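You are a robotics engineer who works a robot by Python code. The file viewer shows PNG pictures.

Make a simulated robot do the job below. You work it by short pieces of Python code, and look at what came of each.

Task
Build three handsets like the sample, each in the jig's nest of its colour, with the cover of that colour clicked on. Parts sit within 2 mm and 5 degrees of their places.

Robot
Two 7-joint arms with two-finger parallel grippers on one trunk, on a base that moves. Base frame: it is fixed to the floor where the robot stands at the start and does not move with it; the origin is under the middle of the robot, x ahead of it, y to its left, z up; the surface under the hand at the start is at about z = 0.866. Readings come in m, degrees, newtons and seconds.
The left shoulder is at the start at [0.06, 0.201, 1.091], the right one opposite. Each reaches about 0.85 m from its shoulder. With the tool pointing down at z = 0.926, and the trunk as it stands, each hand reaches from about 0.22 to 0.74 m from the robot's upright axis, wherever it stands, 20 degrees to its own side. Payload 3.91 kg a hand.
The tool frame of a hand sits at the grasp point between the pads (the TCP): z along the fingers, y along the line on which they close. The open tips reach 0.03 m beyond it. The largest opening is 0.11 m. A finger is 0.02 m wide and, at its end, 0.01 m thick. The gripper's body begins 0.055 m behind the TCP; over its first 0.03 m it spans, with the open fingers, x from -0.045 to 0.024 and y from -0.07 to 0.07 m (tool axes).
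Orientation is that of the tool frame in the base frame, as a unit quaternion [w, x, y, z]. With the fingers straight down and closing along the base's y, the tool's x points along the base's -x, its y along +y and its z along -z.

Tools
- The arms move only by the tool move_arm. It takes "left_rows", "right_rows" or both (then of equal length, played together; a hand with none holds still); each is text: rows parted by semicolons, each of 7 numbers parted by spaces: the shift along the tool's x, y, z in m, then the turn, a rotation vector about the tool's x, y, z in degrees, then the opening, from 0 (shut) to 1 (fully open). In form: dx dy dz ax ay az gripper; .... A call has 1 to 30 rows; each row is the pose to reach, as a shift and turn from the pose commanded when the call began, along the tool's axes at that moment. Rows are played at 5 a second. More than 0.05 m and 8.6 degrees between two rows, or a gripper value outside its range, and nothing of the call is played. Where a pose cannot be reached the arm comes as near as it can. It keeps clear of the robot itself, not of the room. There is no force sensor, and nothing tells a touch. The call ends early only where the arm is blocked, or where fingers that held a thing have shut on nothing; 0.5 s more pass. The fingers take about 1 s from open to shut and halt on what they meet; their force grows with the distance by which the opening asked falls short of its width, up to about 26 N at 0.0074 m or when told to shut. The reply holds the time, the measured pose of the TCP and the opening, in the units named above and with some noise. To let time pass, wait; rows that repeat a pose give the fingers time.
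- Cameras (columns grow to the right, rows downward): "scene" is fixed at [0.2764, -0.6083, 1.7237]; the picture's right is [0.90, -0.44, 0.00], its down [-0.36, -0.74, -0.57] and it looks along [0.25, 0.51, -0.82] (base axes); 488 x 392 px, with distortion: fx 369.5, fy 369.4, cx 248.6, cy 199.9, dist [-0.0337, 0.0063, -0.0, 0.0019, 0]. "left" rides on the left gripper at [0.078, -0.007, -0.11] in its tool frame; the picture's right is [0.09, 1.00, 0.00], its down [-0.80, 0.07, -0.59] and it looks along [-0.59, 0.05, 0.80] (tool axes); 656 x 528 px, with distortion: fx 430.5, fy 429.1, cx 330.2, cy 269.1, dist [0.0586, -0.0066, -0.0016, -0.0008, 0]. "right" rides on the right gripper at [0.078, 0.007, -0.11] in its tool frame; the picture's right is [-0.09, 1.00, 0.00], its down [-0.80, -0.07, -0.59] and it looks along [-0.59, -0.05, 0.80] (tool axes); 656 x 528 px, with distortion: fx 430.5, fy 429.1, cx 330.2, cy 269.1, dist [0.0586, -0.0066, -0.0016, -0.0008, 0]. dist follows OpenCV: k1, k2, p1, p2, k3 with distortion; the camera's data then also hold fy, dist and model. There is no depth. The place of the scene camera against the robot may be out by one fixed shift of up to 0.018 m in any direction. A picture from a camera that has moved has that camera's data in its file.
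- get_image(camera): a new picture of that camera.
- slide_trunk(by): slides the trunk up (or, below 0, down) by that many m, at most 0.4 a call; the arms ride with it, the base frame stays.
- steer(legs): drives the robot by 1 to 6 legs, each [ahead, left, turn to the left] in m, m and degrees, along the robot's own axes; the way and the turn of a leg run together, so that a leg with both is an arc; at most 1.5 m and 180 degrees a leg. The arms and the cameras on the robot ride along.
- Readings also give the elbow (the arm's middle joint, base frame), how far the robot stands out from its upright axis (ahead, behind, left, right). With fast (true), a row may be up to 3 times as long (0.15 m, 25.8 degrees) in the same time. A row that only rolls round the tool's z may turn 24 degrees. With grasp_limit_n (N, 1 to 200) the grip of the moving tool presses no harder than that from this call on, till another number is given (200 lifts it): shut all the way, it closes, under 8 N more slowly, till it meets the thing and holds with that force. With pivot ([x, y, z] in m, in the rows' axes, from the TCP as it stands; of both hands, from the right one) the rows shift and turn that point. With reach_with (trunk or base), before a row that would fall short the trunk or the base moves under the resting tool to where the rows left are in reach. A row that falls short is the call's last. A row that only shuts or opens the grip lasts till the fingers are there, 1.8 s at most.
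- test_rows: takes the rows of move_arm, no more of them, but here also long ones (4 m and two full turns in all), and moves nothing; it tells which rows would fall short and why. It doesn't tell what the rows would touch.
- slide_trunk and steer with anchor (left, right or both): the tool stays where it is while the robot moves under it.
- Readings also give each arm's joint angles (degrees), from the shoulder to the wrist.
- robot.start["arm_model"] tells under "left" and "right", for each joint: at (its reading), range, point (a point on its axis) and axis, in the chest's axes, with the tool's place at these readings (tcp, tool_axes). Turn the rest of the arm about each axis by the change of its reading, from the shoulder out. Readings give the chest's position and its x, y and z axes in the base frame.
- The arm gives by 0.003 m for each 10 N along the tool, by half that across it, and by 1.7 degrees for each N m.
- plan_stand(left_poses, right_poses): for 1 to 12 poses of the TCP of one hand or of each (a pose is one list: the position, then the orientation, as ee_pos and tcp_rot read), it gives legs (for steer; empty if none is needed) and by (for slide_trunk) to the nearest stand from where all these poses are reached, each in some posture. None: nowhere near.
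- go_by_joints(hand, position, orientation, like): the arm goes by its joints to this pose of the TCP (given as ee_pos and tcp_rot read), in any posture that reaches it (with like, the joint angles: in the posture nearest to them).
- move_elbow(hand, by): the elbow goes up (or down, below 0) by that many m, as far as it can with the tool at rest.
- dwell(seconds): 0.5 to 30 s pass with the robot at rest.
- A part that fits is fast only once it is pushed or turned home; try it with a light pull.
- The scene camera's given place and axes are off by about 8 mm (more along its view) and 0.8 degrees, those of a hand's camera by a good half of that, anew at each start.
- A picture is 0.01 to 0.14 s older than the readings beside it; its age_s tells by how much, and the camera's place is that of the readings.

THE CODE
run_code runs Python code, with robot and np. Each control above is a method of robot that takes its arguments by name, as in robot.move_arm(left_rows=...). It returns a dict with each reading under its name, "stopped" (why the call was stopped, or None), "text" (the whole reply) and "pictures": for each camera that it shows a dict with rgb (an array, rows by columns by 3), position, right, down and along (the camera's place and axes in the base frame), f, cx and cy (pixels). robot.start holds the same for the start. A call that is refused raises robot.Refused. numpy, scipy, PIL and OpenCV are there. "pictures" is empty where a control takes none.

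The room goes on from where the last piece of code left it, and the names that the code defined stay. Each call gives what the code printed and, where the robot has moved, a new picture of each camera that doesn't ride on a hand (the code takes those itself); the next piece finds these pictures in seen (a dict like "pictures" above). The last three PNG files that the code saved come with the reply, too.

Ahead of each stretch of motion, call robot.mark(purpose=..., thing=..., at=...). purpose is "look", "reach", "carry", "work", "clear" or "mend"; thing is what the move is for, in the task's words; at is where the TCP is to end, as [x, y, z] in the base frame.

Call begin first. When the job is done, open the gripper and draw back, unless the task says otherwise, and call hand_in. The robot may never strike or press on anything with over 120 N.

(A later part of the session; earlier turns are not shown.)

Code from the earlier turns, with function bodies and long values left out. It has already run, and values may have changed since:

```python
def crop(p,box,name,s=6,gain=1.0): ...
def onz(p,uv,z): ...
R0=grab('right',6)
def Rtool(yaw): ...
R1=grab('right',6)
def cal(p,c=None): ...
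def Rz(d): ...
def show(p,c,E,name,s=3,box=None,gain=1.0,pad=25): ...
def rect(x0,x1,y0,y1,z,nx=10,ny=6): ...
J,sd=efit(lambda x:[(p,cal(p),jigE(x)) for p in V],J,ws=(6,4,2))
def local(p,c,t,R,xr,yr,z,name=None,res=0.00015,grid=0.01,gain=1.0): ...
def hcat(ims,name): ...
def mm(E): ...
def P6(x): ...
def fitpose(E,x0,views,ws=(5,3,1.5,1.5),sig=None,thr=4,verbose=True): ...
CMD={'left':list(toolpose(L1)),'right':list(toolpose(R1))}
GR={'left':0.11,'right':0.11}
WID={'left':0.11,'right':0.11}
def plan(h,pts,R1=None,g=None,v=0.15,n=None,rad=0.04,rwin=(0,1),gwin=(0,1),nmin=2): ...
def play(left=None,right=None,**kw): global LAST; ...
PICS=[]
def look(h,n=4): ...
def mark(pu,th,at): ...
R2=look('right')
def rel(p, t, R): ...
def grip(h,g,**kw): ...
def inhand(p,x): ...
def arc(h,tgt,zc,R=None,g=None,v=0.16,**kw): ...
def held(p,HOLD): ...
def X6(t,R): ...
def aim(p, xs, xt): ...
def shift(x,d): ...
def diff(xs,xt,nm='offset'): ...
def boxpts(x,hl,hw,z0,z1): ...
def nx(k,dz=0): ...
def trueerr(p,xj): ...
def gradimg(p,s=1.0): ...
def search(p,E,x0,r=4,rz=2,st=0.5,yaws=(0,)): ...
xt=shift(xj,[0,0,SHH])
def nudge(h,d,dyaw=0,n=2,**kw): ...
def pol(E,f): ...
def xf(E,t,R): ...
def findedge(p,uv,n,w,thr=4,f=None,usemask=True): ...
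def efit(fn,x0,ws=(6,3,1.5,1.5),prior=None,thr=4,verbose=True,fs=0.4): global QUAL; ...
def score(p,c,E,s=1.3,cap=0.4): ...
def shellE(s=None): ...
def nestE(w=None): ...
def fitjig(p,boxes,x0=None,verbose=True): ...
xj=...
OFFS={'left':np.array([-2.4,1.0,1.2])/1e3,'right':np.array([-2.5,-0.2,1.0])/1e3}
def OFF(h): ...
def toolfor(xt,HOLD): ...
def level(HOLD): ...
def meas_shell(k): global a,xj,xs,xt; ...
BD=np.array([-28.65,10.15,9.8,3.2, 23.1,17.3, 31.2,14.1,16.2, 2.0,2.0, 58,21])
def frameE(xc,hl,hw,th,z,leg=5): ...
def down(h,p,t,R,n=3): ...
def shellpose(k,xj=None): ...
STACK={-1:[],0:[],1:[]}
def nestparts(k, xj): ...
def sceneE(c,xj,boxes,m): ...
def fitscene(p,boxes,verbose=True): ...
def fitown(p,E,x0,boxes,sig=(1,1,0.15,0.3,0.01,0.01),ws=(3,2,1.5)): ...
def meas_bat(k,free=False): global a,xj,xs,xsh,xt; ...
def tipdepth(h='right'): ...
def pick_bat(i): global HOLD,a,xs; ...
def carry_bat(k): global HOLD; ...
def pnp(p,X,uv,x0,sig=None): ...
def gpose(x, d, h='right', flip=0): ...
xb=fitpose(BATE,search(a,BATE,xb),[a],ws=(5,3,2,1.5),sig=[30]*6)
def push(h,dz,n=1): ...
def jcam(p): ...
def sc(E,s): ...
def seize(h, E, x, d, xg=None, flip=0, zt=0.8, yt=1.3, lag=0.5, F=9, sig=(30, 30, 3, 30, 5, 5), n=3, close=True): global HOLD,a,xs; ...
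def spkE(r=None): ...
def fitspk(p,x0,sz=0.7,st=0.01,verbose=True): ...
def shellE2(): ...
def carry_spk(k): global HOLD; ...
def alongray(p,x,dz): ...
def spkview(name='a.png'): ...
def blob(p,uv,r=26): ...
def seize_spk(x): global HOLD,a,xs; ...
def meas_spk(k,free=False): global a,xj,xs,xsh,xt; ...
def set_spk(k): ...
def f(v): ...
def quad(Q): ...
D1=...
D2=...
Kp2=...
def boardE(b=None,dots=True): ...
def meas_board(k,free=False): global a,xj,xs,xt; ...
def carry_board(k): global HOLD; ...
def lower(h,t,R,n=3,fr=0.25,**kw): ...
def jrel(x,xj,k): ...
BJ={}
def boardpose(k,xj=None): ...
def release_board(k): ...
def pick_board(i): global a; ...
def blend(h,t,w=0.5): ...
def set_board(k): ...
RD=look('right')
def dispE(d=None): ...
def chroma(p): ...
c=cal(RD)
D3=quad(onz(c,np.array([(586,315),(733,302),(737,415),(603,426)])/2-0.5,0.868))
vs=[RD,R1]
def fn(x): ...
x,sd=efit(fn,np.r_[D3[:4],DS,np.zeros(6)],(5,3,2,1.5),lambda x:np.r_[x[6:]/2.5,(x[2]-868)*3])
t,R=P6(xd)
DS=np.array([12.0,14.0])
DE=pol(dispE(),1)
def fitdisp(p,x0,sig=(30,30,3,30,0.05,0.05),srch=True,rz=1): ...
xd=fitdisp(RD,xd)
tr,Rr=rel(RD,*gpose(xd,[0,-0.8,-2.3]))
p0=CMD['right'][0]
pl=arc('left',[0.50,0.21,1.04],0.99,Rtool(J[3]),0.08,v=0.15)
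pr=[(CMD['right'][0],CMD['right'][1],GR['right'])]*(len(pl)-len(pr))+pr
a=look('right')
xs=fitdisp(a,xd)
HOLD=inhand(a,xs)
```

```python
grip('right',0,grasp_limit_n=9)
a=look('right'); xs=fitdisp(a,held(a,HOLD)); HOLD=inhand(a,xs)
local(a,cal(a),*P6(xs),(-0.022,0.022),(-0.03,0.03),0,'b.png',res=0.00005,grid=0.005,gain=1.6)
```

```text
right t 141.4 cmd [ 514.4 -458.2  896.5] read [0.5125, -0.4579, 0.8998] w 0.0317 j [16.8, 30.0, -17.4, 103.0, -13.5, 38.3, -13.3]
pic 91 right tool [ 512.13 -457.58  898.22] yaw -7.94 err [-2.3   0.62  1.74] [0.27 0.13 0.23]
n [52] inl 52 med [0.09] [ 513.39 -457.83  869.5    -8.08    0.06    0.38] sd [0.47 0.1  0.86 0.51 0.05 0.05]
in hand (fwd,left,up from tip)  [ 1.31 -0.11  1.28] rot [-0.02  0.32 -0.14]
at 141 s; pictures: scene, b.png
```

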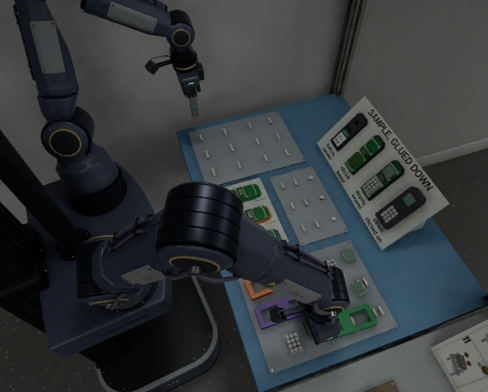

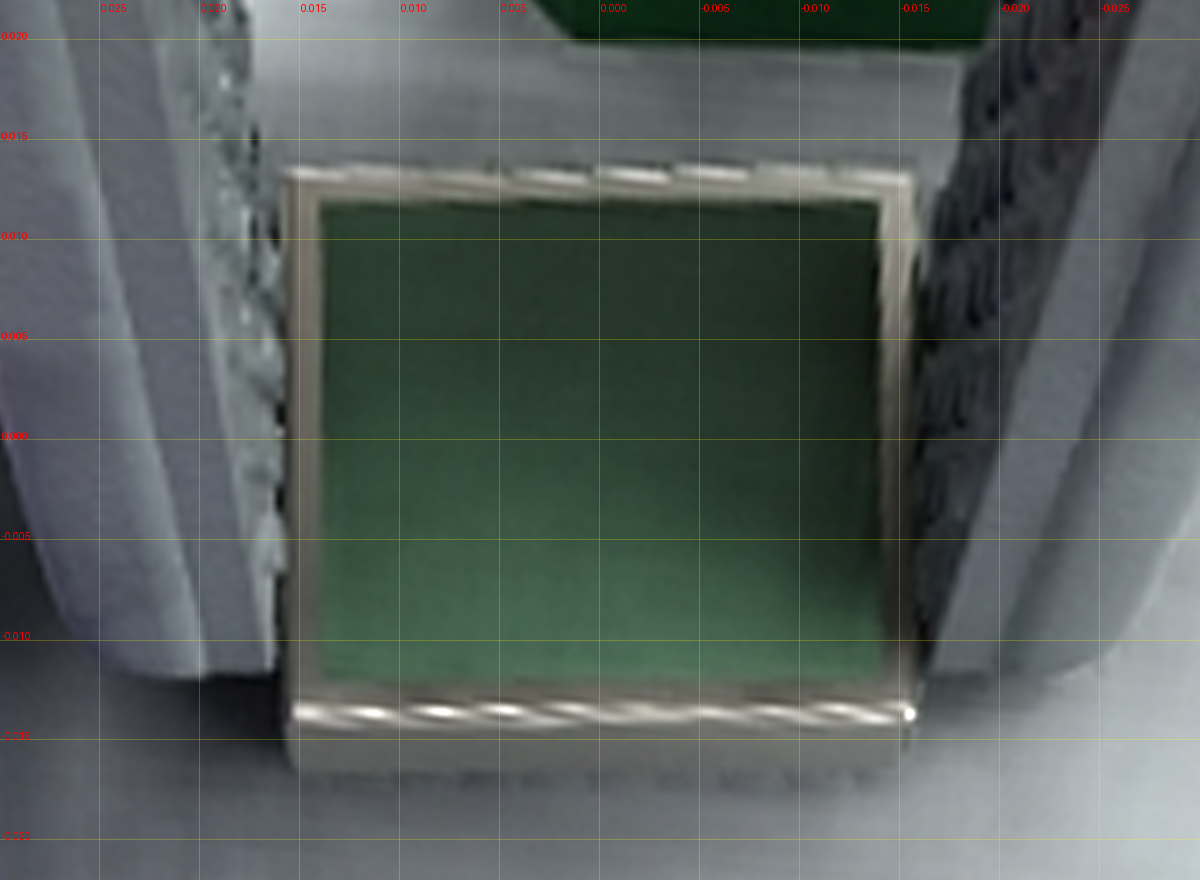

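```python
DT=6.0; BT=1.4
def nestparts(k,xj):
    s=shellpose(k,xj)
    if 'cover' in STACK[k]:
        y=shift(xj,[CJ[k][0],80*k+CJ[k][1],COVZ]); y[3]+=CJ[k][2]; return xf(COVE,*P6(y)),[boxpts(y,62.5,25.5,-COVZ,0)]
    b=boardpose(k,xj); E=boardE(); keep=np.ones(len(E),bool)
    if 'keypad' in STACK[k]: keep&=E[:,0]>0.005
    if 'display' in STACK[k]: keep&=E[:,0]<0.017
    return xf(E[keep],*P6(b)),[boxpts(s,62,25,-8,-3.5),boxpts(s,59,22,-4,3)]+([boxpts(shift(b,[BD[6],0,0]),14,16,0,6)] if 'display' in STACK[k] else [])+([boxpts(shift(b,[BD[0],0,0]),20,14,0,7)] if 'keypad' in STACK[k] else [])
def chroma(p):
    if 'cp' not in p:
        q={k:v for k,v in p.items() if k not in('sq','g1.0','g1.3')}; f=p['rgbf']; g=(f[...,1]-(f[...,0]+f[...,2])/2); q['rgbf']=np.repeat(np.clip(60+g*4,0,255)[...,None],3,2); q['um']=False; p['cp']=q
    return p['cp']
def meas_disp(k,free=False):
    global a,xs,xj,xt,xb
    a=look('right'); x0=held(a,HOLD)
    xs=fitdisp(a,x0,(30,30,3,30,3,3) if free else (30,30,0.2,30,0.05,0.05),srch=free); inhand(a,xs); B=[boxpts(xs,14,16,-6,0)]
    xj=fitscene(a,B); xb=fitown(a,boardE(),boardpose(k,xj),B); BJ[k]=jrel(xb,xj,k); xt=shift(xb,[BD[6],0,DT]); return diff(xs,xt)
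def carry_disp(k,first=None):
    global HOLD
    t,R=toolfor(shift(boardpose(k),[BD[6],0,DT+4.7]),level(HOLD)); mark('carry','display',t-[0,0,0.0047])
    play(right=arc('right',t,0.95,R,v=0.14)); meas_disp(k); HOLD=inhand(a,xs)
def dispview(name='a.png'):
    hcat([local(a,cal(a),*P6(xt),(-0.025,0.025),(-0.025,0.025),z,res=0.00007,grid=0.005,gain=1.8) for z in (-0.0038,0)],name)
OFFS['right']=np.array([-2.3,0.75,2.2])/1e3
carry_disp(1); show(a,cal(a),a['E'],'a.png',2,(0,0,656,360),1.3)
```

```text
right t 145.7 cmd [554.5 -58.5 919.9] read [0.5517, -0.0585, 0.9216] w 0.0317 j [-33.2, 47.8, -10.4, 98.5, -15.0, 43.8, 44.3]
pic 92 right tool [552.87 -58.63 921.24] yaw -7.15 err [-1.62 -0.15  1.35] [-0.03 -0.17 -0.09]
n [68] inl 67 med [0.11] [554.25 -58.94 892.53  -7.19  -0.02   0.15] sd [0.13 0.08 0.19 0.44 0.05 0.05]
in hand (fwd,left,up from tip)  [ 1.32 -0.13  1.29] rot [-0.02  0.32 -0.04]
n [368] inl 347 med [0.23] [ 513.34 -134.07  873.03   -7.33    0.08   -0.16] sd [0.05 0.06 0.1  0.05 0.16 0.13]
true-cmd [-1.96  0.61  1.31]
n [137] inl 135 med [0.22] [522.81 -54.75 882.58  -7.32   0.08  -0.16] sd [0.05 0.06 0.14 0.15 0.01 0.01]
own vs stored [ 0.    0.01 -0.05] rot [-0.   -0.   -0.07]
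offset [ 0.36 -0.14  3.86] rot [-0.1   0.31  0.13]
in hand (fwd,left,up from tip)  [ 1.32 -0.13  1.29] rot [-0.02  0.32 -0.04]
at 146 s; pictures: scene, a.png
```

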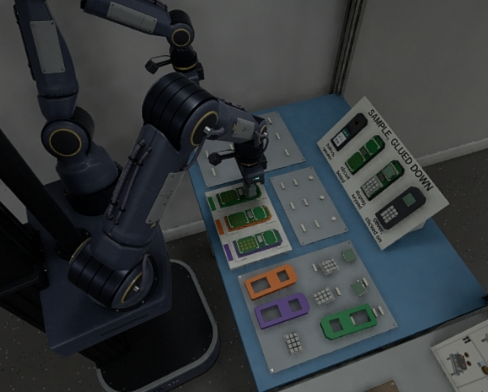

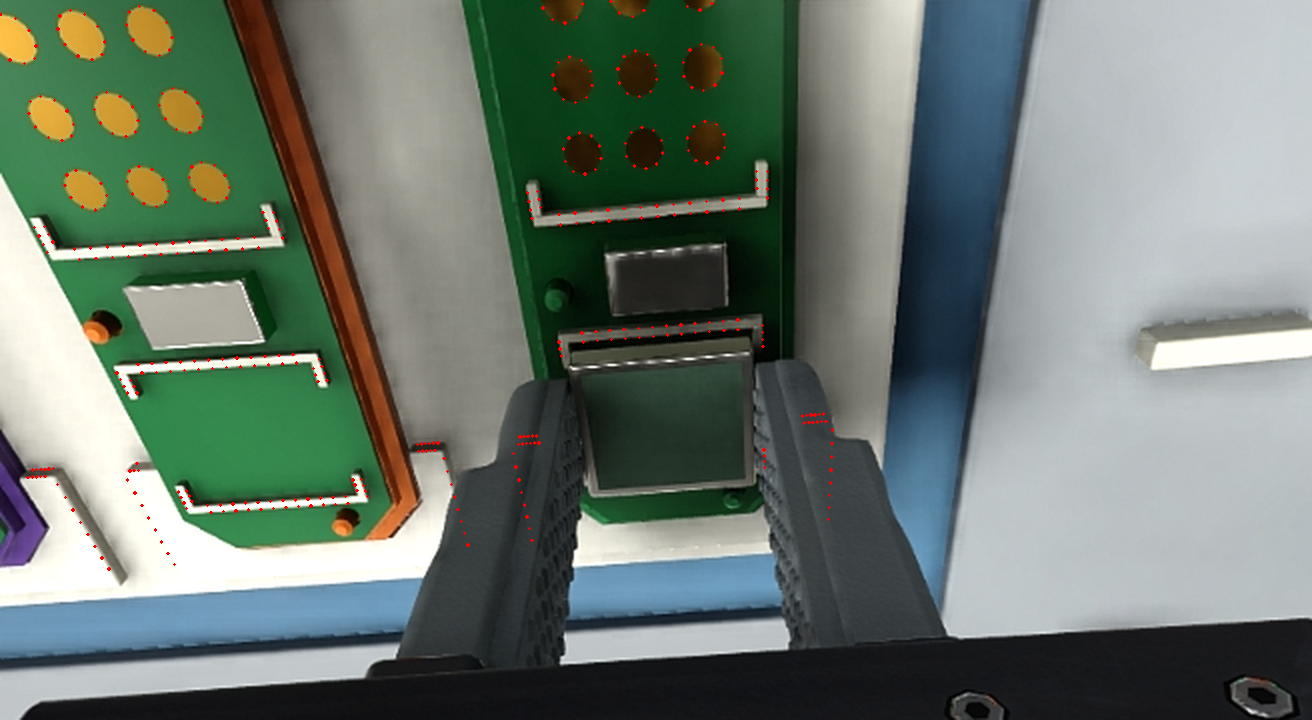

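```python
def set_disp(k):
    t,R=aim(a,xs[:4],shift(xt,[0,0,-0.2])[:4]); lower('right',blend('right',t),R,3,0.15)
    d,r=meas_disp(k); dispview(); return d,r
d,r=set_disp(1)
```

```text
right t 146.6 cmd [554.4 -58.4 915.8] read [0.552, -0.0581, 0.9177] w 0.0317 j [-33.1, 48.3, -10.5, 98.5, -15.0, 43.2, 44.3]
pic 93 right tool [552.83 -58.89 916.93] yaw -7.11 err [-1.52 -0.52  1.1 ] [ 0.13 -0.2   0.07]
n [68] inl 68 med [0.13] [554.24 -59.11 888.23  -7.04   0.13   0.14] sd [0.13 0.08 0.19 0.46 0.05 0.05]
in hand (fwd,left,up from tip)  [ 1.33 -0.13  1.3 ] rot [-0.02  0.32  0.07]
n [351] inl 325 med [0.21] [ 512.89 -134.12  872.42   -7.48    0.27   -0.08] sd [0.05 0.07 0.1  0.05 0.17 0.13]
true-cmd [-1.65  0.54  1.43]
n [124] inl 120 med [0.2] [522.61 -54.81 882.25  -7.3    0.27  -0.08] sd [0.05 0.07 0.14 0.16 0.01 0.01]
own vs stored [ 0.04  0.05 -0.05] rot [0.   0.   0.17]
offset [ 0.55 -0.22 -0.06] rot [-0.14  0.23  0.26]
at 147 s; pictures: scene, a.png
```

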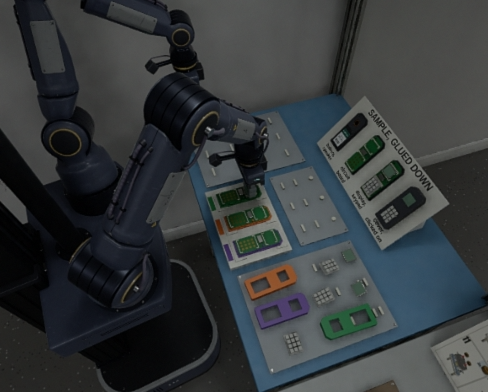

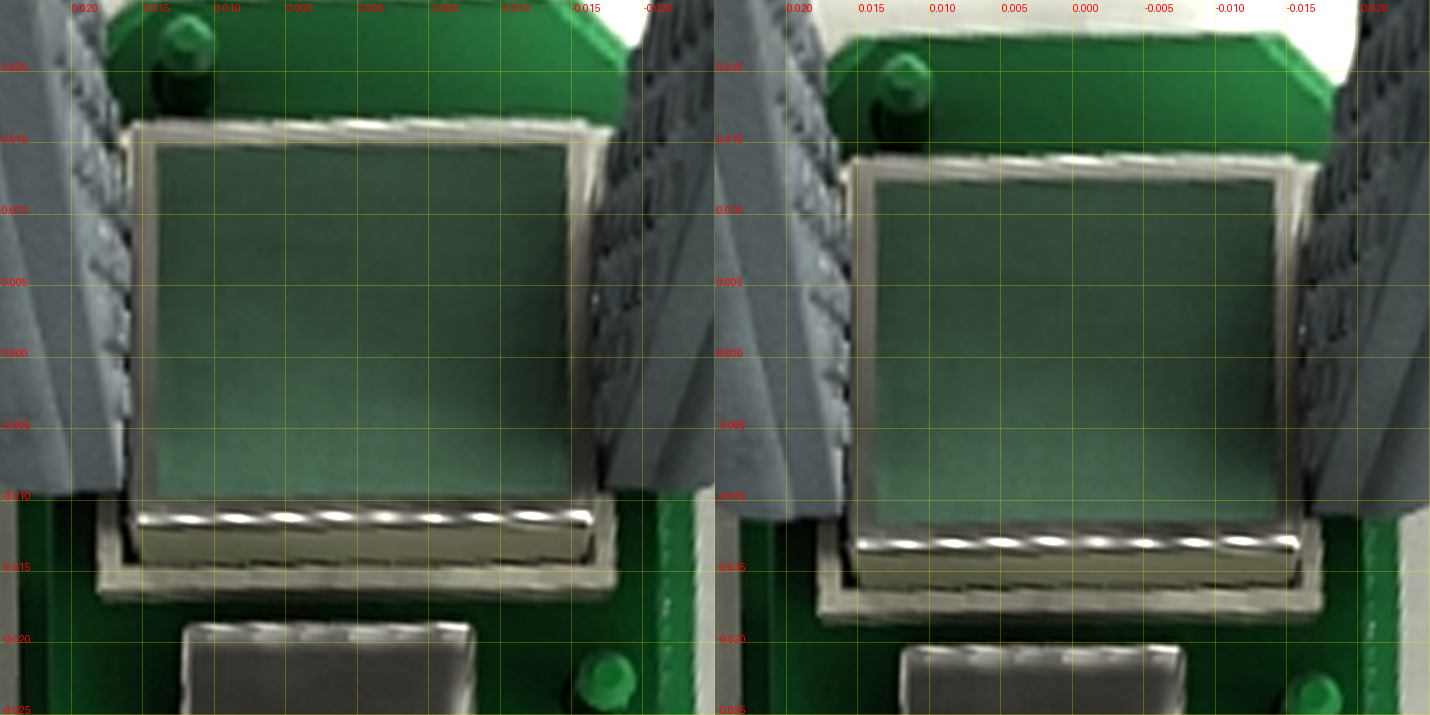

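```python
def release_disp(k):
    mark('clear','display',CMD['right'][0]+[0,0,0.04]); grip('right',0.040)
    d,r=meas_disp(k,True); dispview(); assert abs(d[2])<1.0 and abs(r[0])<2 and abs(r[1])<2; STACK[k].append('display')
release_disp(1)
x=fitdisp(PICS[23],np.r_[D1[:2]+[1.5,-1],877.5,D1[3],0,0],(30,30,1,30,5,5))
t,R=gpose(x[:4],[0,0,11]); mark('reach','display',t-[0,0,0.013])
play(right=arc('right',t,0.95,R,0.040,v=0.14))
a=look('right'); x=fitdisp(a,x,(30,30,3,30,5,5)); inhand(a,x); show(a,cal(a),xf(DE,*P6(x)),'b.png',2,(0,0,656,360),1.3)
```

```text
right t 147.4 cmd [554.4 -58.4 915.8] read [0.5515, -0.0579, 0.918] w 0.0406 j [-33.1, 48.3, -10.5, 98.5, -15.0, 43.3, 44.4]
pic 94 right tool [552.31 -58.78 917.25] yaw -7.12 err [-2.04 -0.42  1.42] [ 0.08 -0.13  0.07]
n [68] inl 68 med [0.09] [553.65 -59.08 888.5   -7.18  -0.09  -0.05] sd [0.37 0.1  0.68 0.6  1.4  0.78]
in hand (fwd,left,up from tip)  [ 1.31 -0.17  1.24] rot [-0.18  0.07 -0.06]
n [361] inl 338 med [0.2] [ 512.82 -134.14  872.41   -7.45    0.4    -0.09] sd [0.05 0.06 0.1  0.05 0.15 0.13]
true-cmd [-2.06  0.73  1.59]
n [138] inl 135 med [0.22] [522.54 -54.83 882.41  -7.18   0.4   -0.09] sd [0.05 0.05 0.14 0.11 0.01 0.01]
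own vs stored [ 0.04  0.02 -0.06] rot [0.  0.  0.1]
offset [ 0.02 -0.29  0.04] rot [-0.49  0.04 -0.  ]
n [68] inl 68 med [0.08] [ 693.45 -348.46  877.53   -7.34    0.1     0.12] sd [0.73 0.75 0.89 0.73 0.62 0.63]
right t 151.2 cmd [ 695.8 -349.2  916.3] read [0.694, -0.3509, 0.9178] w 0.0406 j [3.9, 50.2, -10.8, 69.0, -13.3, 58.1, 3.1]
pic 95 right tool [ 694.78 -349.13  917.33] yaw -7.13 err [-0.97  0.08  0.99] [ 0.12 -0.12  0.21]
n [68] inl 68 med [0.08] [ 692.78 -346.89  877.87   -7.26    0.29    0.17] sd [0.36 0.1  0.74 0.63 1.67 0.89]
in hand (fwd,left,up from tip)  [-2.33  1.89 -9.46] rot [ 0.16  0.28 -0.13]
at 151 s; pictures: scene, a.png, b.png
```

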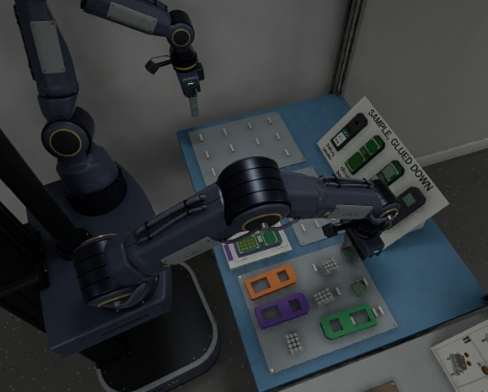

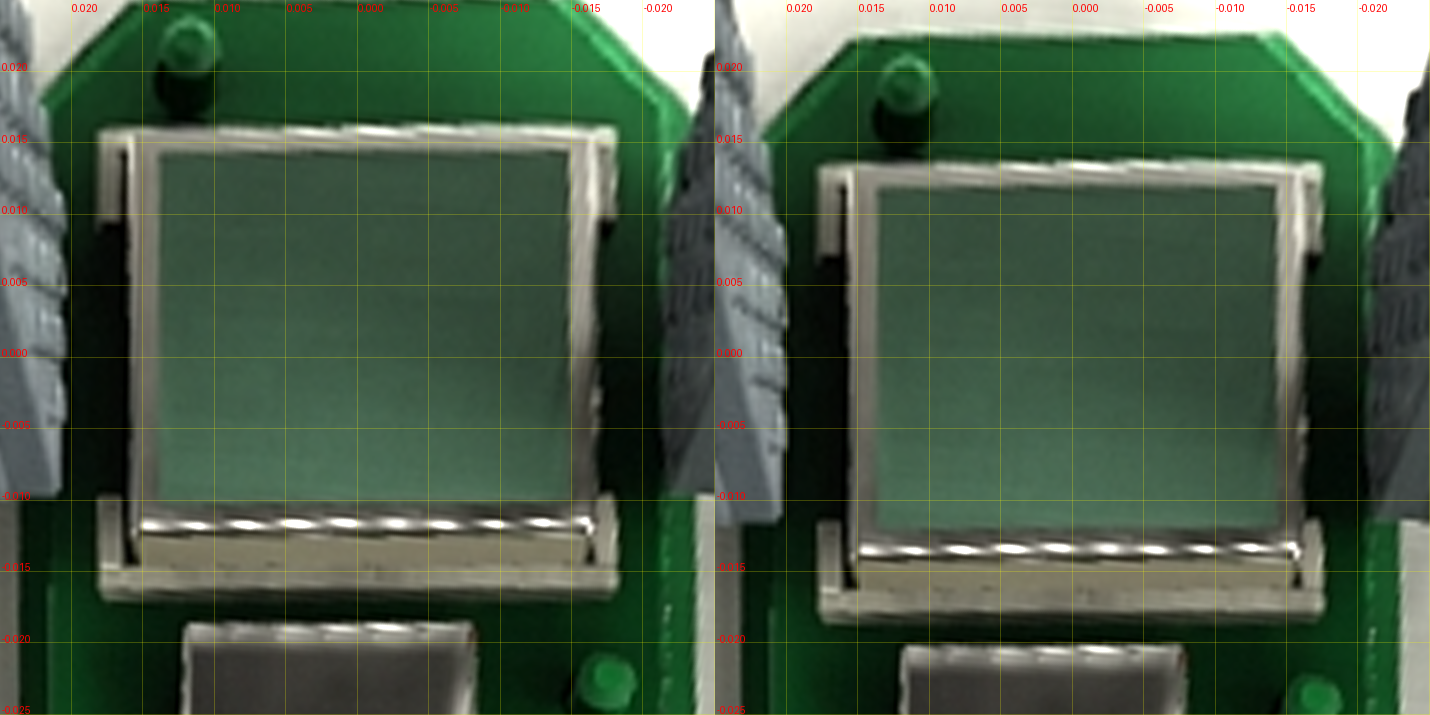

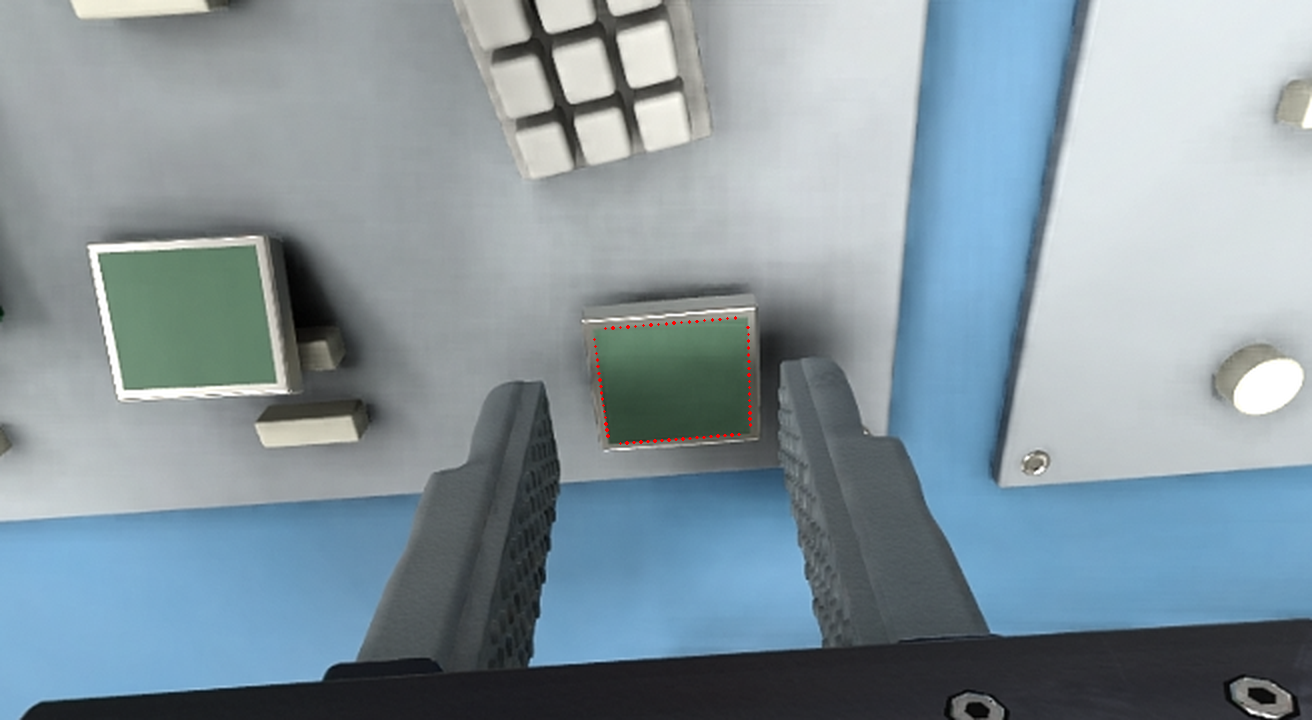

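```python
D2=pnp(a,[(-12,-14,0),(-12,14,0),(12,14,0),(12,-14,0)],np.array([(98,254),(256,245),(277,383),(124,389)])/2-0.5,D2); D2=fitdisp(a,D2,[30]*6,srch=False)
def seize_disp(x,xg,d=(0,0,-1.6)):
    global a,xs,HOLD
    d=np.array(d,float); down('right',a,*gpose(xg,d-[0,0,0.6])); xs=np.r_[xg,0,0][:6]
    for it in range(3):
        a=look('right'); xs=fitdisp(a,xs,(30,30,3,30,0.3,0.3)); HOLD=inhand(a,xs)
        e=HOLD[0]+HOLD[1]@d/1e3-[0,0,0.030]; print('tip error',(e*1e3).round(2))
        if abs(e[2])<0.0008 and abs(e[1])<0.0015: break
        assert np.linalg.norm(e)<0.004 and it<2
        play(right=plan('right',[CMD['right'][0]+CMD['right'][1]@e],n=1))
    grip('right',0,grasp_limit_n=9)
    a=look('right'); xs=fitdisp(a,held(a,HOLD),(30,30,1,30,0.3,0.3)); HOLD=inhand(a,xs); assert abs(WID['right']-0.0317)<0.001
seize_disp(x,x[:4]); carry_disp(0); d,r=set_disp(0)
```

```text
pnp [ 664.1  -431.02  873.41   -8.29    0.46  -26.26] 0.46
n [68] inl 68 med [0.07] [ 663.92 -430.61  874.14   -8.2     0.59  -26.03] sd [0.25 0.52 0.84 0.51 0.72 1.38]
right t 152.1 cmd [ 693.8 -347.   904.7] read [0.6918, -0.3472, 0.9073] w 0.0406 j [3.9, 51.0, -11.0, 69.9, -13.3, 56.5, 4.0]
pic 96 right tool [ 692.08 -347.18  906.58] yaw -7.66 err [-1.67 -0.21  1.91] [ 0.26 -0.06 -0.18]
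n [68] inl 68 med [0.09] [ 692.42 -347.66  878.02   -7.35    0.      0.02] sd [0.29 0.09 0.55 0.44 0.29 0.28]
in hand (fwd,left,up from tip)  [ 0.44 -0.49  1.45] rot [-0.13 -0.06  0.31]
tip error [-0.44 -0.49  0.15]
right t 153.5 cmd [ 693.8 -347.   904.7] read [0.6928, -0.347, 0.9075] w 0.0316 j [3.9, 51.1, -11.0, 69.7, -13.3, 56.7, 4.0]
pic 97 right tool [ 692.93 -346.63  906.47] yaw -7.63 err [-0.82  0.34  1.79] [ 0.27  0.02 -0.16]
n [68] inl 68 med [0.1] [ 693.73 -346.81  878.24   -7.79   -0.      0.06] sd [0.27 0.09 0.5  0.46 0.29 0.28]
in hand (fwd,left,up from tip)  [ 0.9  -0.13  1.78] rot [-0.13 -0.1  -0.15]
right t 156.5 cmd [ 544.9 -137.5  919.4] read [0.5428, -0.1386, 0.9221] w 0.0316 j [-25.1, 40.5, -11.5, 106.6, -18.3, 40.6, 37.8]
pic 98 right tool [ 543.16 -137.52  920.96] yaw -7.25 err [-1.77 -0.03  1.57] [ 0.    0.03 -0.06]
n [68] inl 67 med [0.1] [ 544.   -137.74  892.74   -7.35   -0.14   -0.07] sd [0.12 0.08 0.19 0.46 0.05 0.05]
in hand (fwd,left,up from tip)  [ 0.88 -0.11  1.78] rot [-0.13 -0.1  -0.09]
n [475] inl 452 med [0.2] [ 512.91 -132.9   872.18   -7.56    0.05    0.14] sd [0.03 0.04 0.06 0.02 0.06 0.11]
true-cmd [-1.84 -0.33  2.64]
n [135] inl 134 med [0.18] [ 512.33 -132.46  881.65   -7.67    0.05    0.14] sd [0.05 0.06 0.14 0.15 0.01 0.01]
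own vs stored [-0.04 -0.   -0.04] rot [ 0.   -0.   -0.03]
offset [ 0.68 -0.99  5.18] rot [-0.18 -0.21  0.32]
in hand (fwd,left,up from tip)  [ 0.88 -0.11  1.78] rot [-0.13 -0.1  -0.09]
right t 157.3 cmd [ 544.6 -136.9  914. ] read [0.5438, -0.1382, 0.9172] w 0.0316 j [-25.2, 41.3, -11.7, 106.6, -18.3, 39.9, 38.4]
pic 99 right tool [ 543.25 -136.26  916.16] yaw -7.63 err [-1.38  0.67  2.15] [-0.12  0.13 -0.12]
n [68] inl 67 med [0.1] [ 544.02 -136.56  887.95   -7.72   -0.27    0.01] sd [0.12 0.08 0.19 0.44 0.05 0.05]
in hand (fwd,left,up from tip)  [ 0.86 -0.13  1.79] rot [-0.13 -0.1  -0.09]
n [450] inl 433 med [0.22] [ 513.27 -132.85  872.56   -7.44   -0.04    0.12] sd [0.03 0.04 0.06 0.02 0.06 0.1 ]
true-cmd [-1.8   0.19  2.83]
n [125] inl 124 med [0.2] [ 512.67 -132.41  882.01   -7.58   -0.04    0.12] sd [0.05 0.06 0.14 0.15 0.01 0.01]
own vs stored [-0.02 -0.01 -0.04] rot [ 0.   -0.   -0.04]
offset [0.23 0.01 0.01] rot [-0.24 -0.11 -0.14]
at 157 s; pictures: scene, a.png
```

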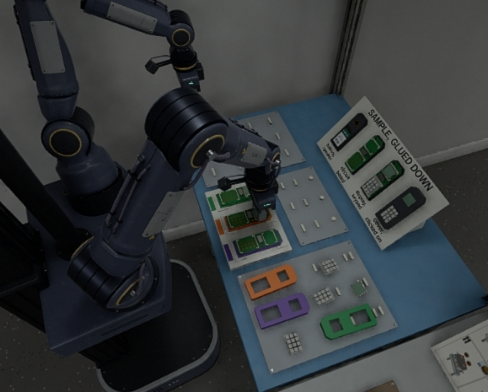

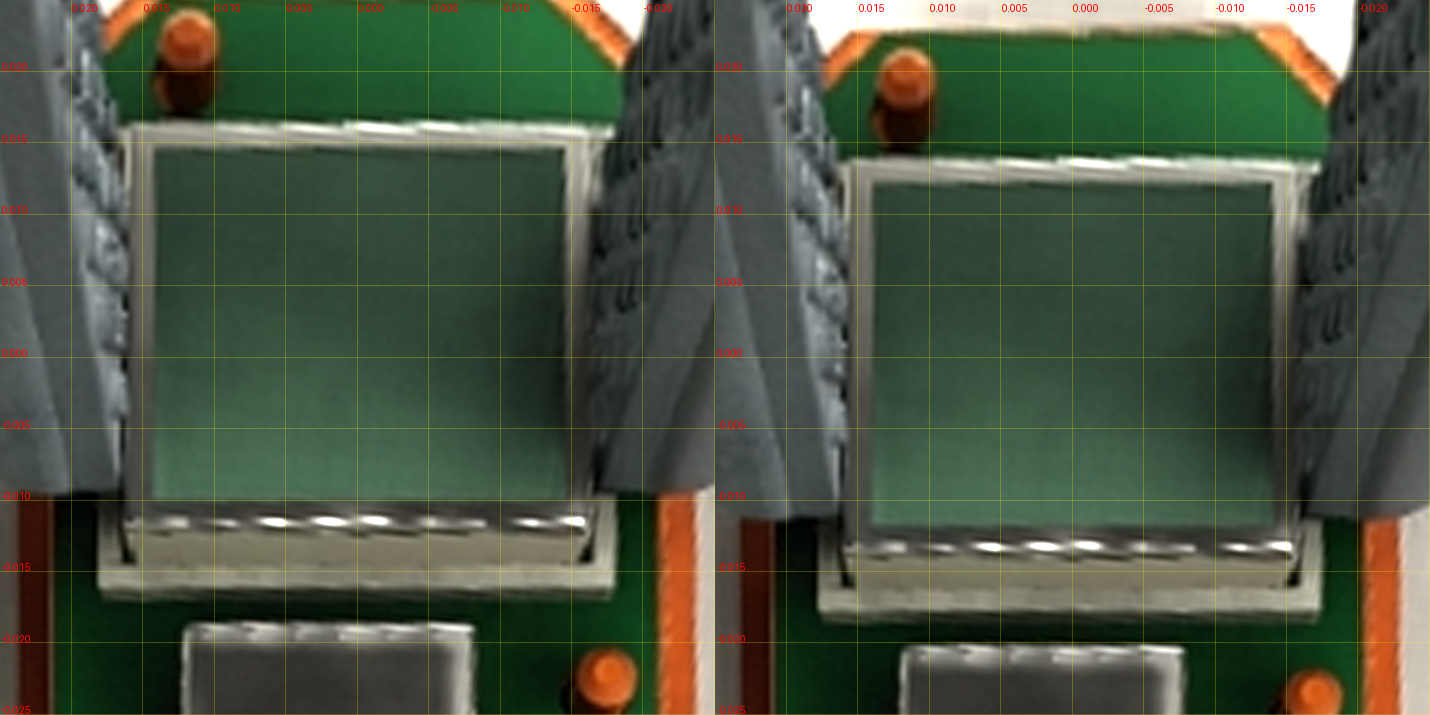

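```python
release_disp(0)
xg=D2.copy(); xg[3]=-7.6; xg[4]=0
def tilted_reach(xg,d,g,thing,flip=0,v=0.14,zc=0.955,**kw):
    t,R=gpose(xg,d,flip=flip); p0=CMD['right'][0]; tc=t-OFF('right'); mark('reach',thing,t+R[:,2]*0.012)
    kw.setdefault('rwin',(0.15,0.85))
    play(right=plan('right',[[p0[0],p0[1],zc],tc-R[:,2]*0.05,tc],R,g,v=v,gwin=(0.3,0.6),rad=0.05,**kw))
tilted_reach(xg,[0,0,11],0.040,'display')
a=look('right'); x=fitdisp(a,xg,(30,30,5,30,5,5)); inhand(a,x); show(a,cal(a),xf(DE,*P6(x)),'b.png',2,(0,0,656,360),1.3)
```

```text
right t 158.1 cmd [ 544.6 -136.9  914. ] read [0.5443, -0.1379, 0.9172] w 0.0404 j [-25.2, 41.3, -11.6, 106.4, -18.2, 40.1, 38.4]
pic 100 right tool [ 544.28 -136.77  916.23] yaw -7.65 err [-0.36  0.16  2.21] [-0.07  0.22 -0.14]
n [68] inl 68 med [0.06] [ 545.15 -137.12  888.4    -7.71    0.05   -0.06] sd [0.36 0.1  0.66 0.59 1.37 0.78]
in hand (fwd,left,up from tip)  [ 1.01 -0.18  2.18] rot [ 0.15 -0.27 -0.06]
n [454] inl 355 med [0.27] [ 513.77 -133.63  872.72   -7.48   -0.04    0.23] sd [0.03 0.04 0.06 0.02 0.06 0.11]
true-cmd [-1.35  0.48  2.79]
n [134] inl 129 med [0.2] [ 513.49 -133.11  882.2    -7.58   -0.04    0.23] sd [0.05 0.05 0.14 0.12 0.01 0.01]
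own vs stored [ 0.29  0.11 -0.02] rot [-0.   -0.    0.04]
offset [0.5  0.2  0.33] rot [ 0.1  -0.29 -0.13]
right t 161.3 cmd [ 648.4 -429.   908.8] read [0.6468, -0.43, 0.9123] w 0.0404 j [16.2, 35.0, -9.0, 98.3, -19.7, 14.8, -1.5]
pic 101 right tool [ 646.89 -428.01  911.65] yaw -7.61 err [-1.49  0.98  2.87] [-0.12  0.09 -0.08]
n [68] inl 68 med [0.11] [ 664.94 -430.05  876.68   -7.79    0.99  -25.64] sd [0.74 0.15 0.57 1.   1.41 0.92]
in hand (fwd,left,up from tip)  [ 1.02  0.47 -9.39] rot [ 1.03  0.31 -0.38]
at 161 s; pictures: scene, a.png, b.png
```

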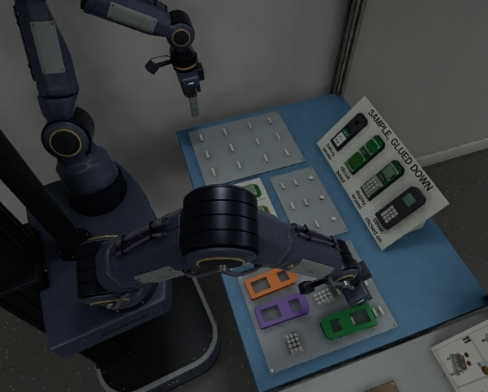

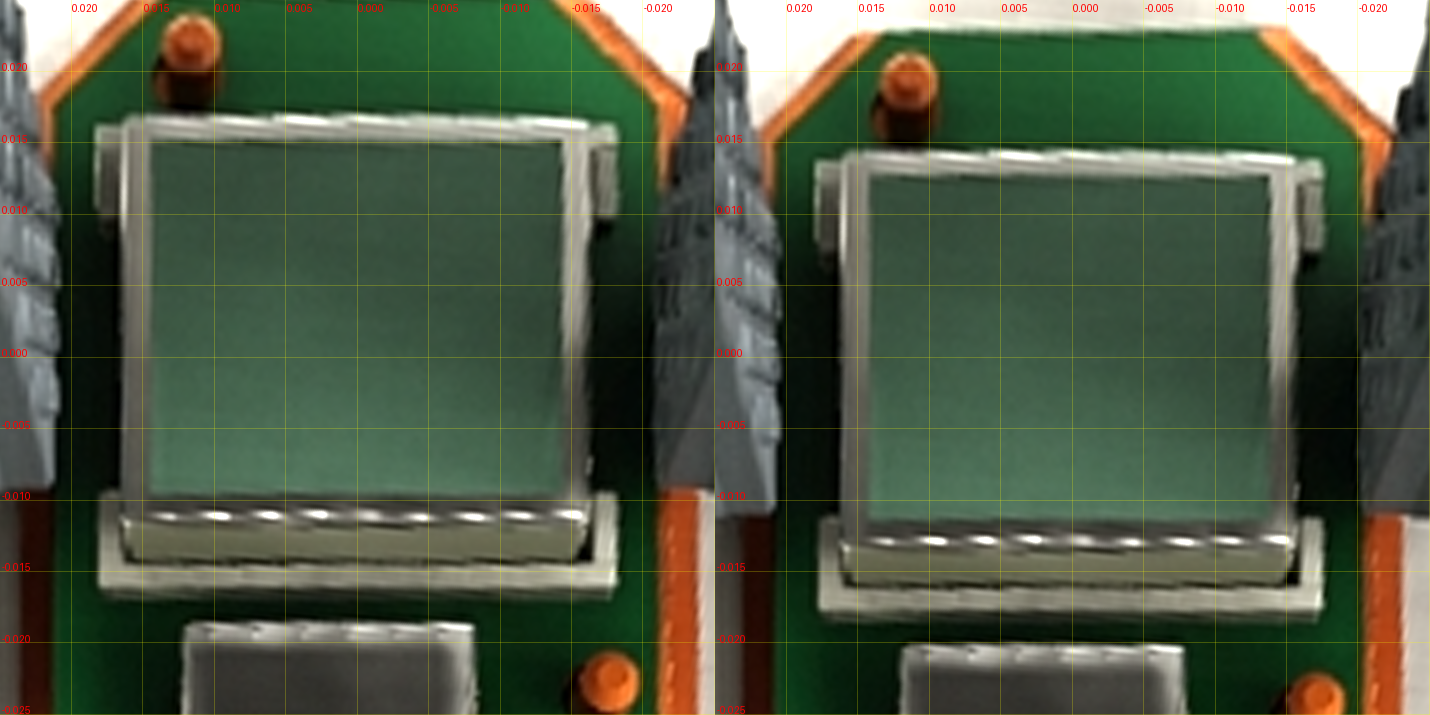

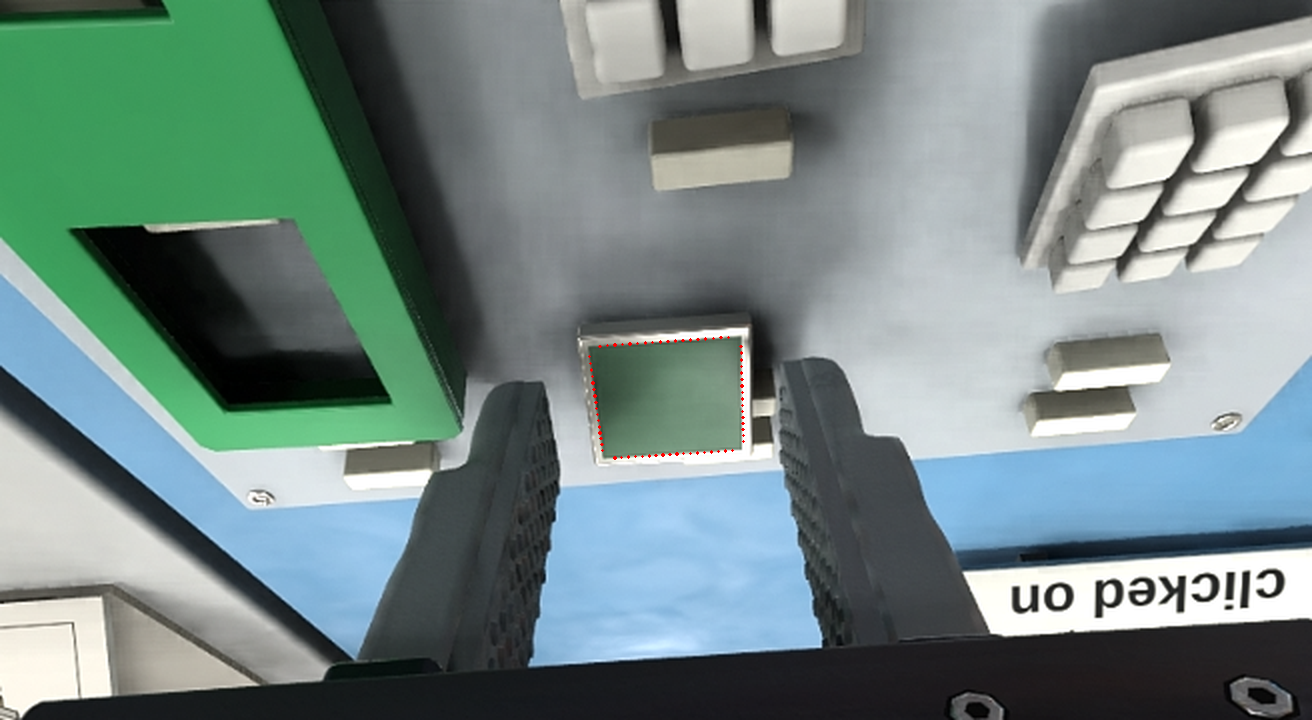

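```python
xg=np.r_[x[:3],-7.6,0,-25.8]
seize_disp(x,xg,(0,0.3,-1.7))
def lift_to(t,R,v=0.13,**kw):
    p0,R0_=CMD['right']; tc=t-OFF('right'); kw.setdefault('rwin',(0.15,0.85))
    play(right=plan('right',[p0-R0_[:,2]*0.05,[tc[0],tc[1],0.955],tc],R,v=v,rad=0.05,**kw))
k=-1; t,R=toolfor(shift(boardpose(k),[BD[6],0,DT+4.7]),level(HOLD)); mark('carry','display',t-[0,0,0.0047])
lift_to(t,R); meas_disp(k); xs=fitdisp(a,xs,(30,30,1,30,2,2)); HOLD=inhand(a,xs); d,r=diff(xs,xt)
assert abs(r[1])<2 and abs(r[0])<2
d,r=set_disp(k)
```

```text
right t 162.1 cmd [ 654.5 -429.1  898.7] read [0.6523, -0.4295, 0.9008] w 0.0404 j [16.2, 37.0, -9.1, 97.0, -19.6, 14.1, -1.3]
pic 102 right tool [ 652.77 -428.88  901.91] yaw -7.61 err [-1.75  0.25  3.16] [-0.25 -0.03 -0.15]
n [68] inl 67 med [0.16] [ 664.63 -431.54  876.77   -8.42    0.05  -25.79] sd [0.54 0.12 0.39 0.63 0.29 0.28]
in hand (fwd,left,up from tip)  [-0.11 -1.    2.09] rot [-0.18  0.15 -0.73]
tip error [ 0.11 -0.71 -0.39]
right t 163.4 cmd [ 654.5 -429.1  898.7] read [0.6518, -0.4296, 0.9011] w 0.0314 j [17.0, 36.8, -8.3, 96.9, -19.3, 14.5, -1.7]
pic 103 right tool [ 652.23 -428.68  901.3 ] yaw -7.86 err [-2.28  0.45  2.55] [ 0.22  0.09 -0.17]
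n [68] inl 66 med [0.13] [ 663.76 -430.21  876.2    -7.62    0.5   -25.59] sd [0.5  0.11 0.37 0.61 0.29 0.28]
in hand (fwd,left,up from tip)  [-0.44 -0.12  2.34] rot [0.21 0.17 0.1 ]
right t 166.1 cmd [ 537.1 -216.6  918.8] read [0.5352, -0.2166, 0.9222] w 0.0314 j [-16.6, 34.8, -14.0, 110.9, -19.8, 38.5, 28.2]
pic 104 right tool [ 536.5  -216.47  920.8 ] yaw -7.34 err [-0.56  0.18  1.97] [-0.12  0.1   0.  ]
n [68] inl 63 med [0.11] [ 535.96 -216.61  893.15   -7.32    0.08    0.26] sd [0.12 0.08 0.19 0.45 0.05 0.05]
in hand (fwd,left,up from tip)  [-0.48 -0.15  2.35] rot [0.21 0.17 0.02]
n [253] inl 242 med [0.2] [ 513.33 -133.83  873.78   -7.53    0.06    0.29] sd [0.07 0.05 0.13 0.05 0.16 0.19]
true-cmd [-0.8   0.78  1.61]
n [132] inl 130 med [0.17] [ 503.26 -212.4   883.15   -7.45    0.06    0.29] sd [0.05 0.06 0.14 0.14 0.01 0.01]
own vs stored [ 0.01 -0.01 -0.05] rot [-0.    0.    0.06]
offset [1.53 0.08 4.17] rot [ 0.02 -0.03  0.13]
n [68] inl 63 med [0.12] [ 535.95 -216.61  893.16   -7.31    0.03    0.19] sd [0.32 0.09 0.59 0.58 1.27 0.74]
in hand (fwd,left,up from tip)  [-0.49 -0.15  2.36] rot [0.16 0.1  0.03]
offset [1.53 0.08 4.18] rot [-0.03 -0.1   0.14]
right t 166.9 cmd [ 536.3 -216.5  914.5] read [0.5354, -0.2153, 0.9178] w 0.0314 j [-16.5, 35.3, -14.1, 111.3, -19.9, 37.6, 28.3]
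pic 105 right tool [ 534.28 -215.07  916.3 ] yaw -7.30 err [-2.    1.42  1.84] [-0.05  0.01  0.19]
n [68] inl 68 med [0.11] [ 533.76 -215.19  888.68   -7.15    0.1     0.11] sd [0.12 0.08 0.19 0.44 0.05 0.05]
in hand (fwd,left,up from tip)  [-0.5  -0.16  2.38] rot [0.16 0.1  0.15]
n [240] inl 228 med [0.22] [ 512.07 -132.73  873.25   -7.5     0.05    0.33] sd [0.07 0.05 0.13 0.05 0.18 0.2 ]
true-cmd [-1.06  0.9   2.02]
n [120] inl 117 med [0.17] [ 502.07 -211.32  882.63   -7.41    0.05    0.33] sd [0.05 0.06 0.14 0.15 0.01 0.01]
own vs stored [ 0.01 -0.02 -0.05] rot [ 0. -0. -0.]
offset [0.5  0.25 0.23] rot [ 0.05 -0.22  0.27]
at 167 s; pictures: scene, a.png
```

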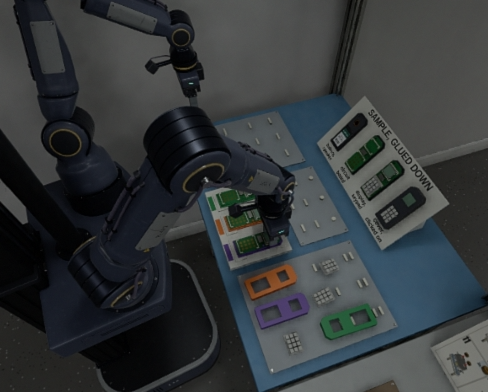

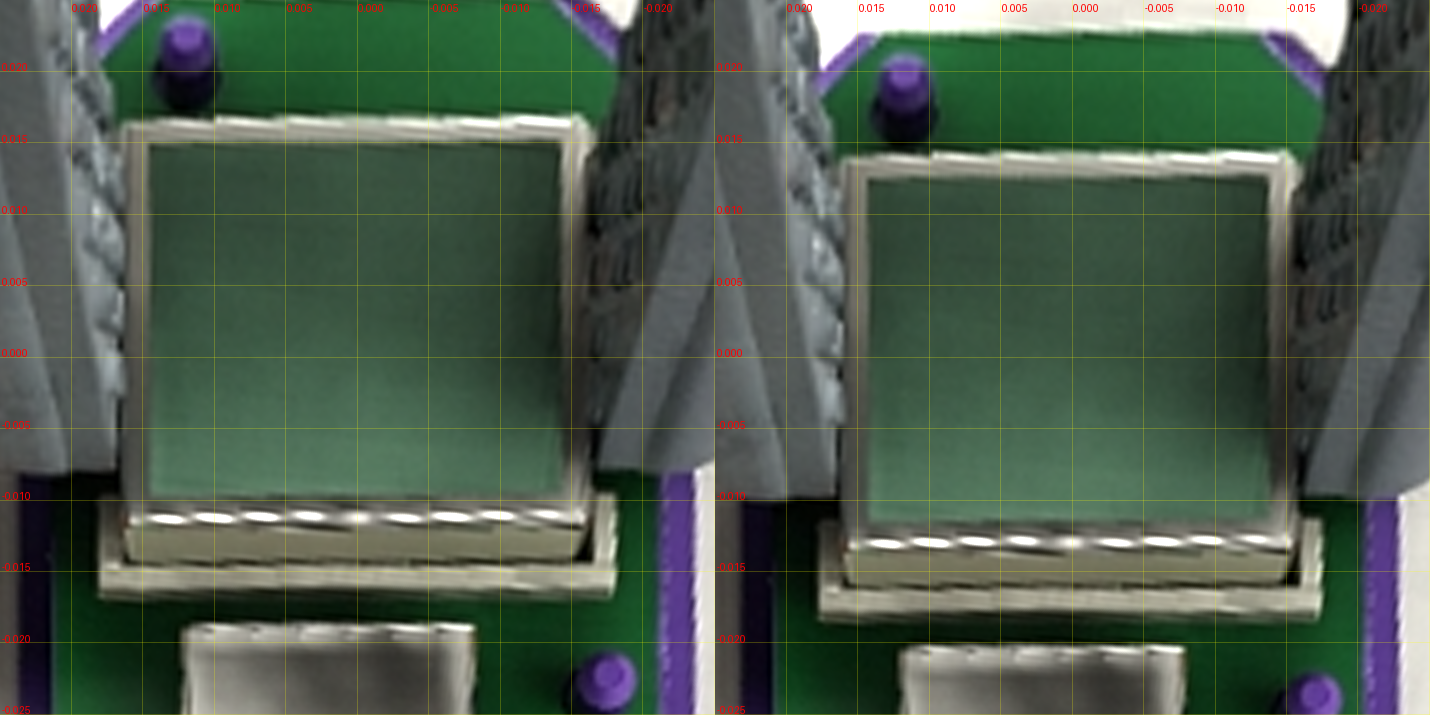

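```python
release_disp(-1)
c=cal(RD); zk=0.8700
Q=onz(c,np.array([(372,29),(627,15),(636,182),(406,195)])/2-0.5,zk); print((Q*1e3).round(1))
d=Q[3]-Q[2]; yw=np.degrees(np.arctan2(d[1],d[0])); t=(Q[2]+Q[3])/2-Rz(yw)@[0,0.0137,0]; Kp3=np.r_[t*1e3,yw,0,0]; print(Kp3, Rz(yw).T@(c['position']-t))
hcat([local(p,cal(p),*P6(x),(-0.028,0.028),(-0.022,0.022),0,res=0.00007,grid=0.005,gain=1.1) for p,x in ((RD,Kp3),(R2,Kp2),(R0,Kp3))],'b.png')
print(Rz(yw).T@(cal(R0)['position']-t))
```

```text
right t 167.7 cmd [ 536.3 -216.5  914.5] read [0.5338, -0.2158, 0.9162] w 0.0407 j [-16.5, 35.3, -14.1, 111.4, -19.9, 37.4, 28.3]
pic 106 right tool [ 535.38 -215.63  915.76] yaw -7.33 err [-0.9   0.87  1.3 ] [-0.01 -0.05  0.15]
n [68] inl 68 med [0.06] [ 535.35 -215.34  888.84   -7.14    0.16    0.09] sd [0.36 0.09 0.65 0.59 1.37 0.77]
in hand (fwd,left,up from tip)  [-0.09  0.28  3.08] rot [0.16 0.13 0.19]
n [242] inl 237 med [0.22] [ 513.75 -132.89  873.52   -7.53    0.17    0.39] sd [0.07 0.05 0.12 0.05 0.18 0.22]
true-cmd [-1.62  0.61  1.41]
n [130] inl 128 med [0.19] [ 503.73 -211.52  882.75   -7.44    0.17    0.39] sd [0.05 0.05 0.14 0.11 0.01 0.01]
own vs stored [ 0.01 -0.01 -0.03] rot [-0. -0.  0.]
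offset [0.43 0.33 0.31] rot [-0.01 -0.3   0.3 ]
[[ 448.5 -489.1  870. ]
 [ 455.3 -450.   870. ]
 [ 479.  -454.5  870. ]
 [ 472.3 -493.9  870. ]]
[ 462.1441139  -471.95233539  870.          -99.6194384     0.            0.        ] [-0.02518942 -0.02522958  0.15800643]
[-0.16375481 -0.15396317  0.34471645]
at 168 s; pictures: scene, a.png, b.png
```

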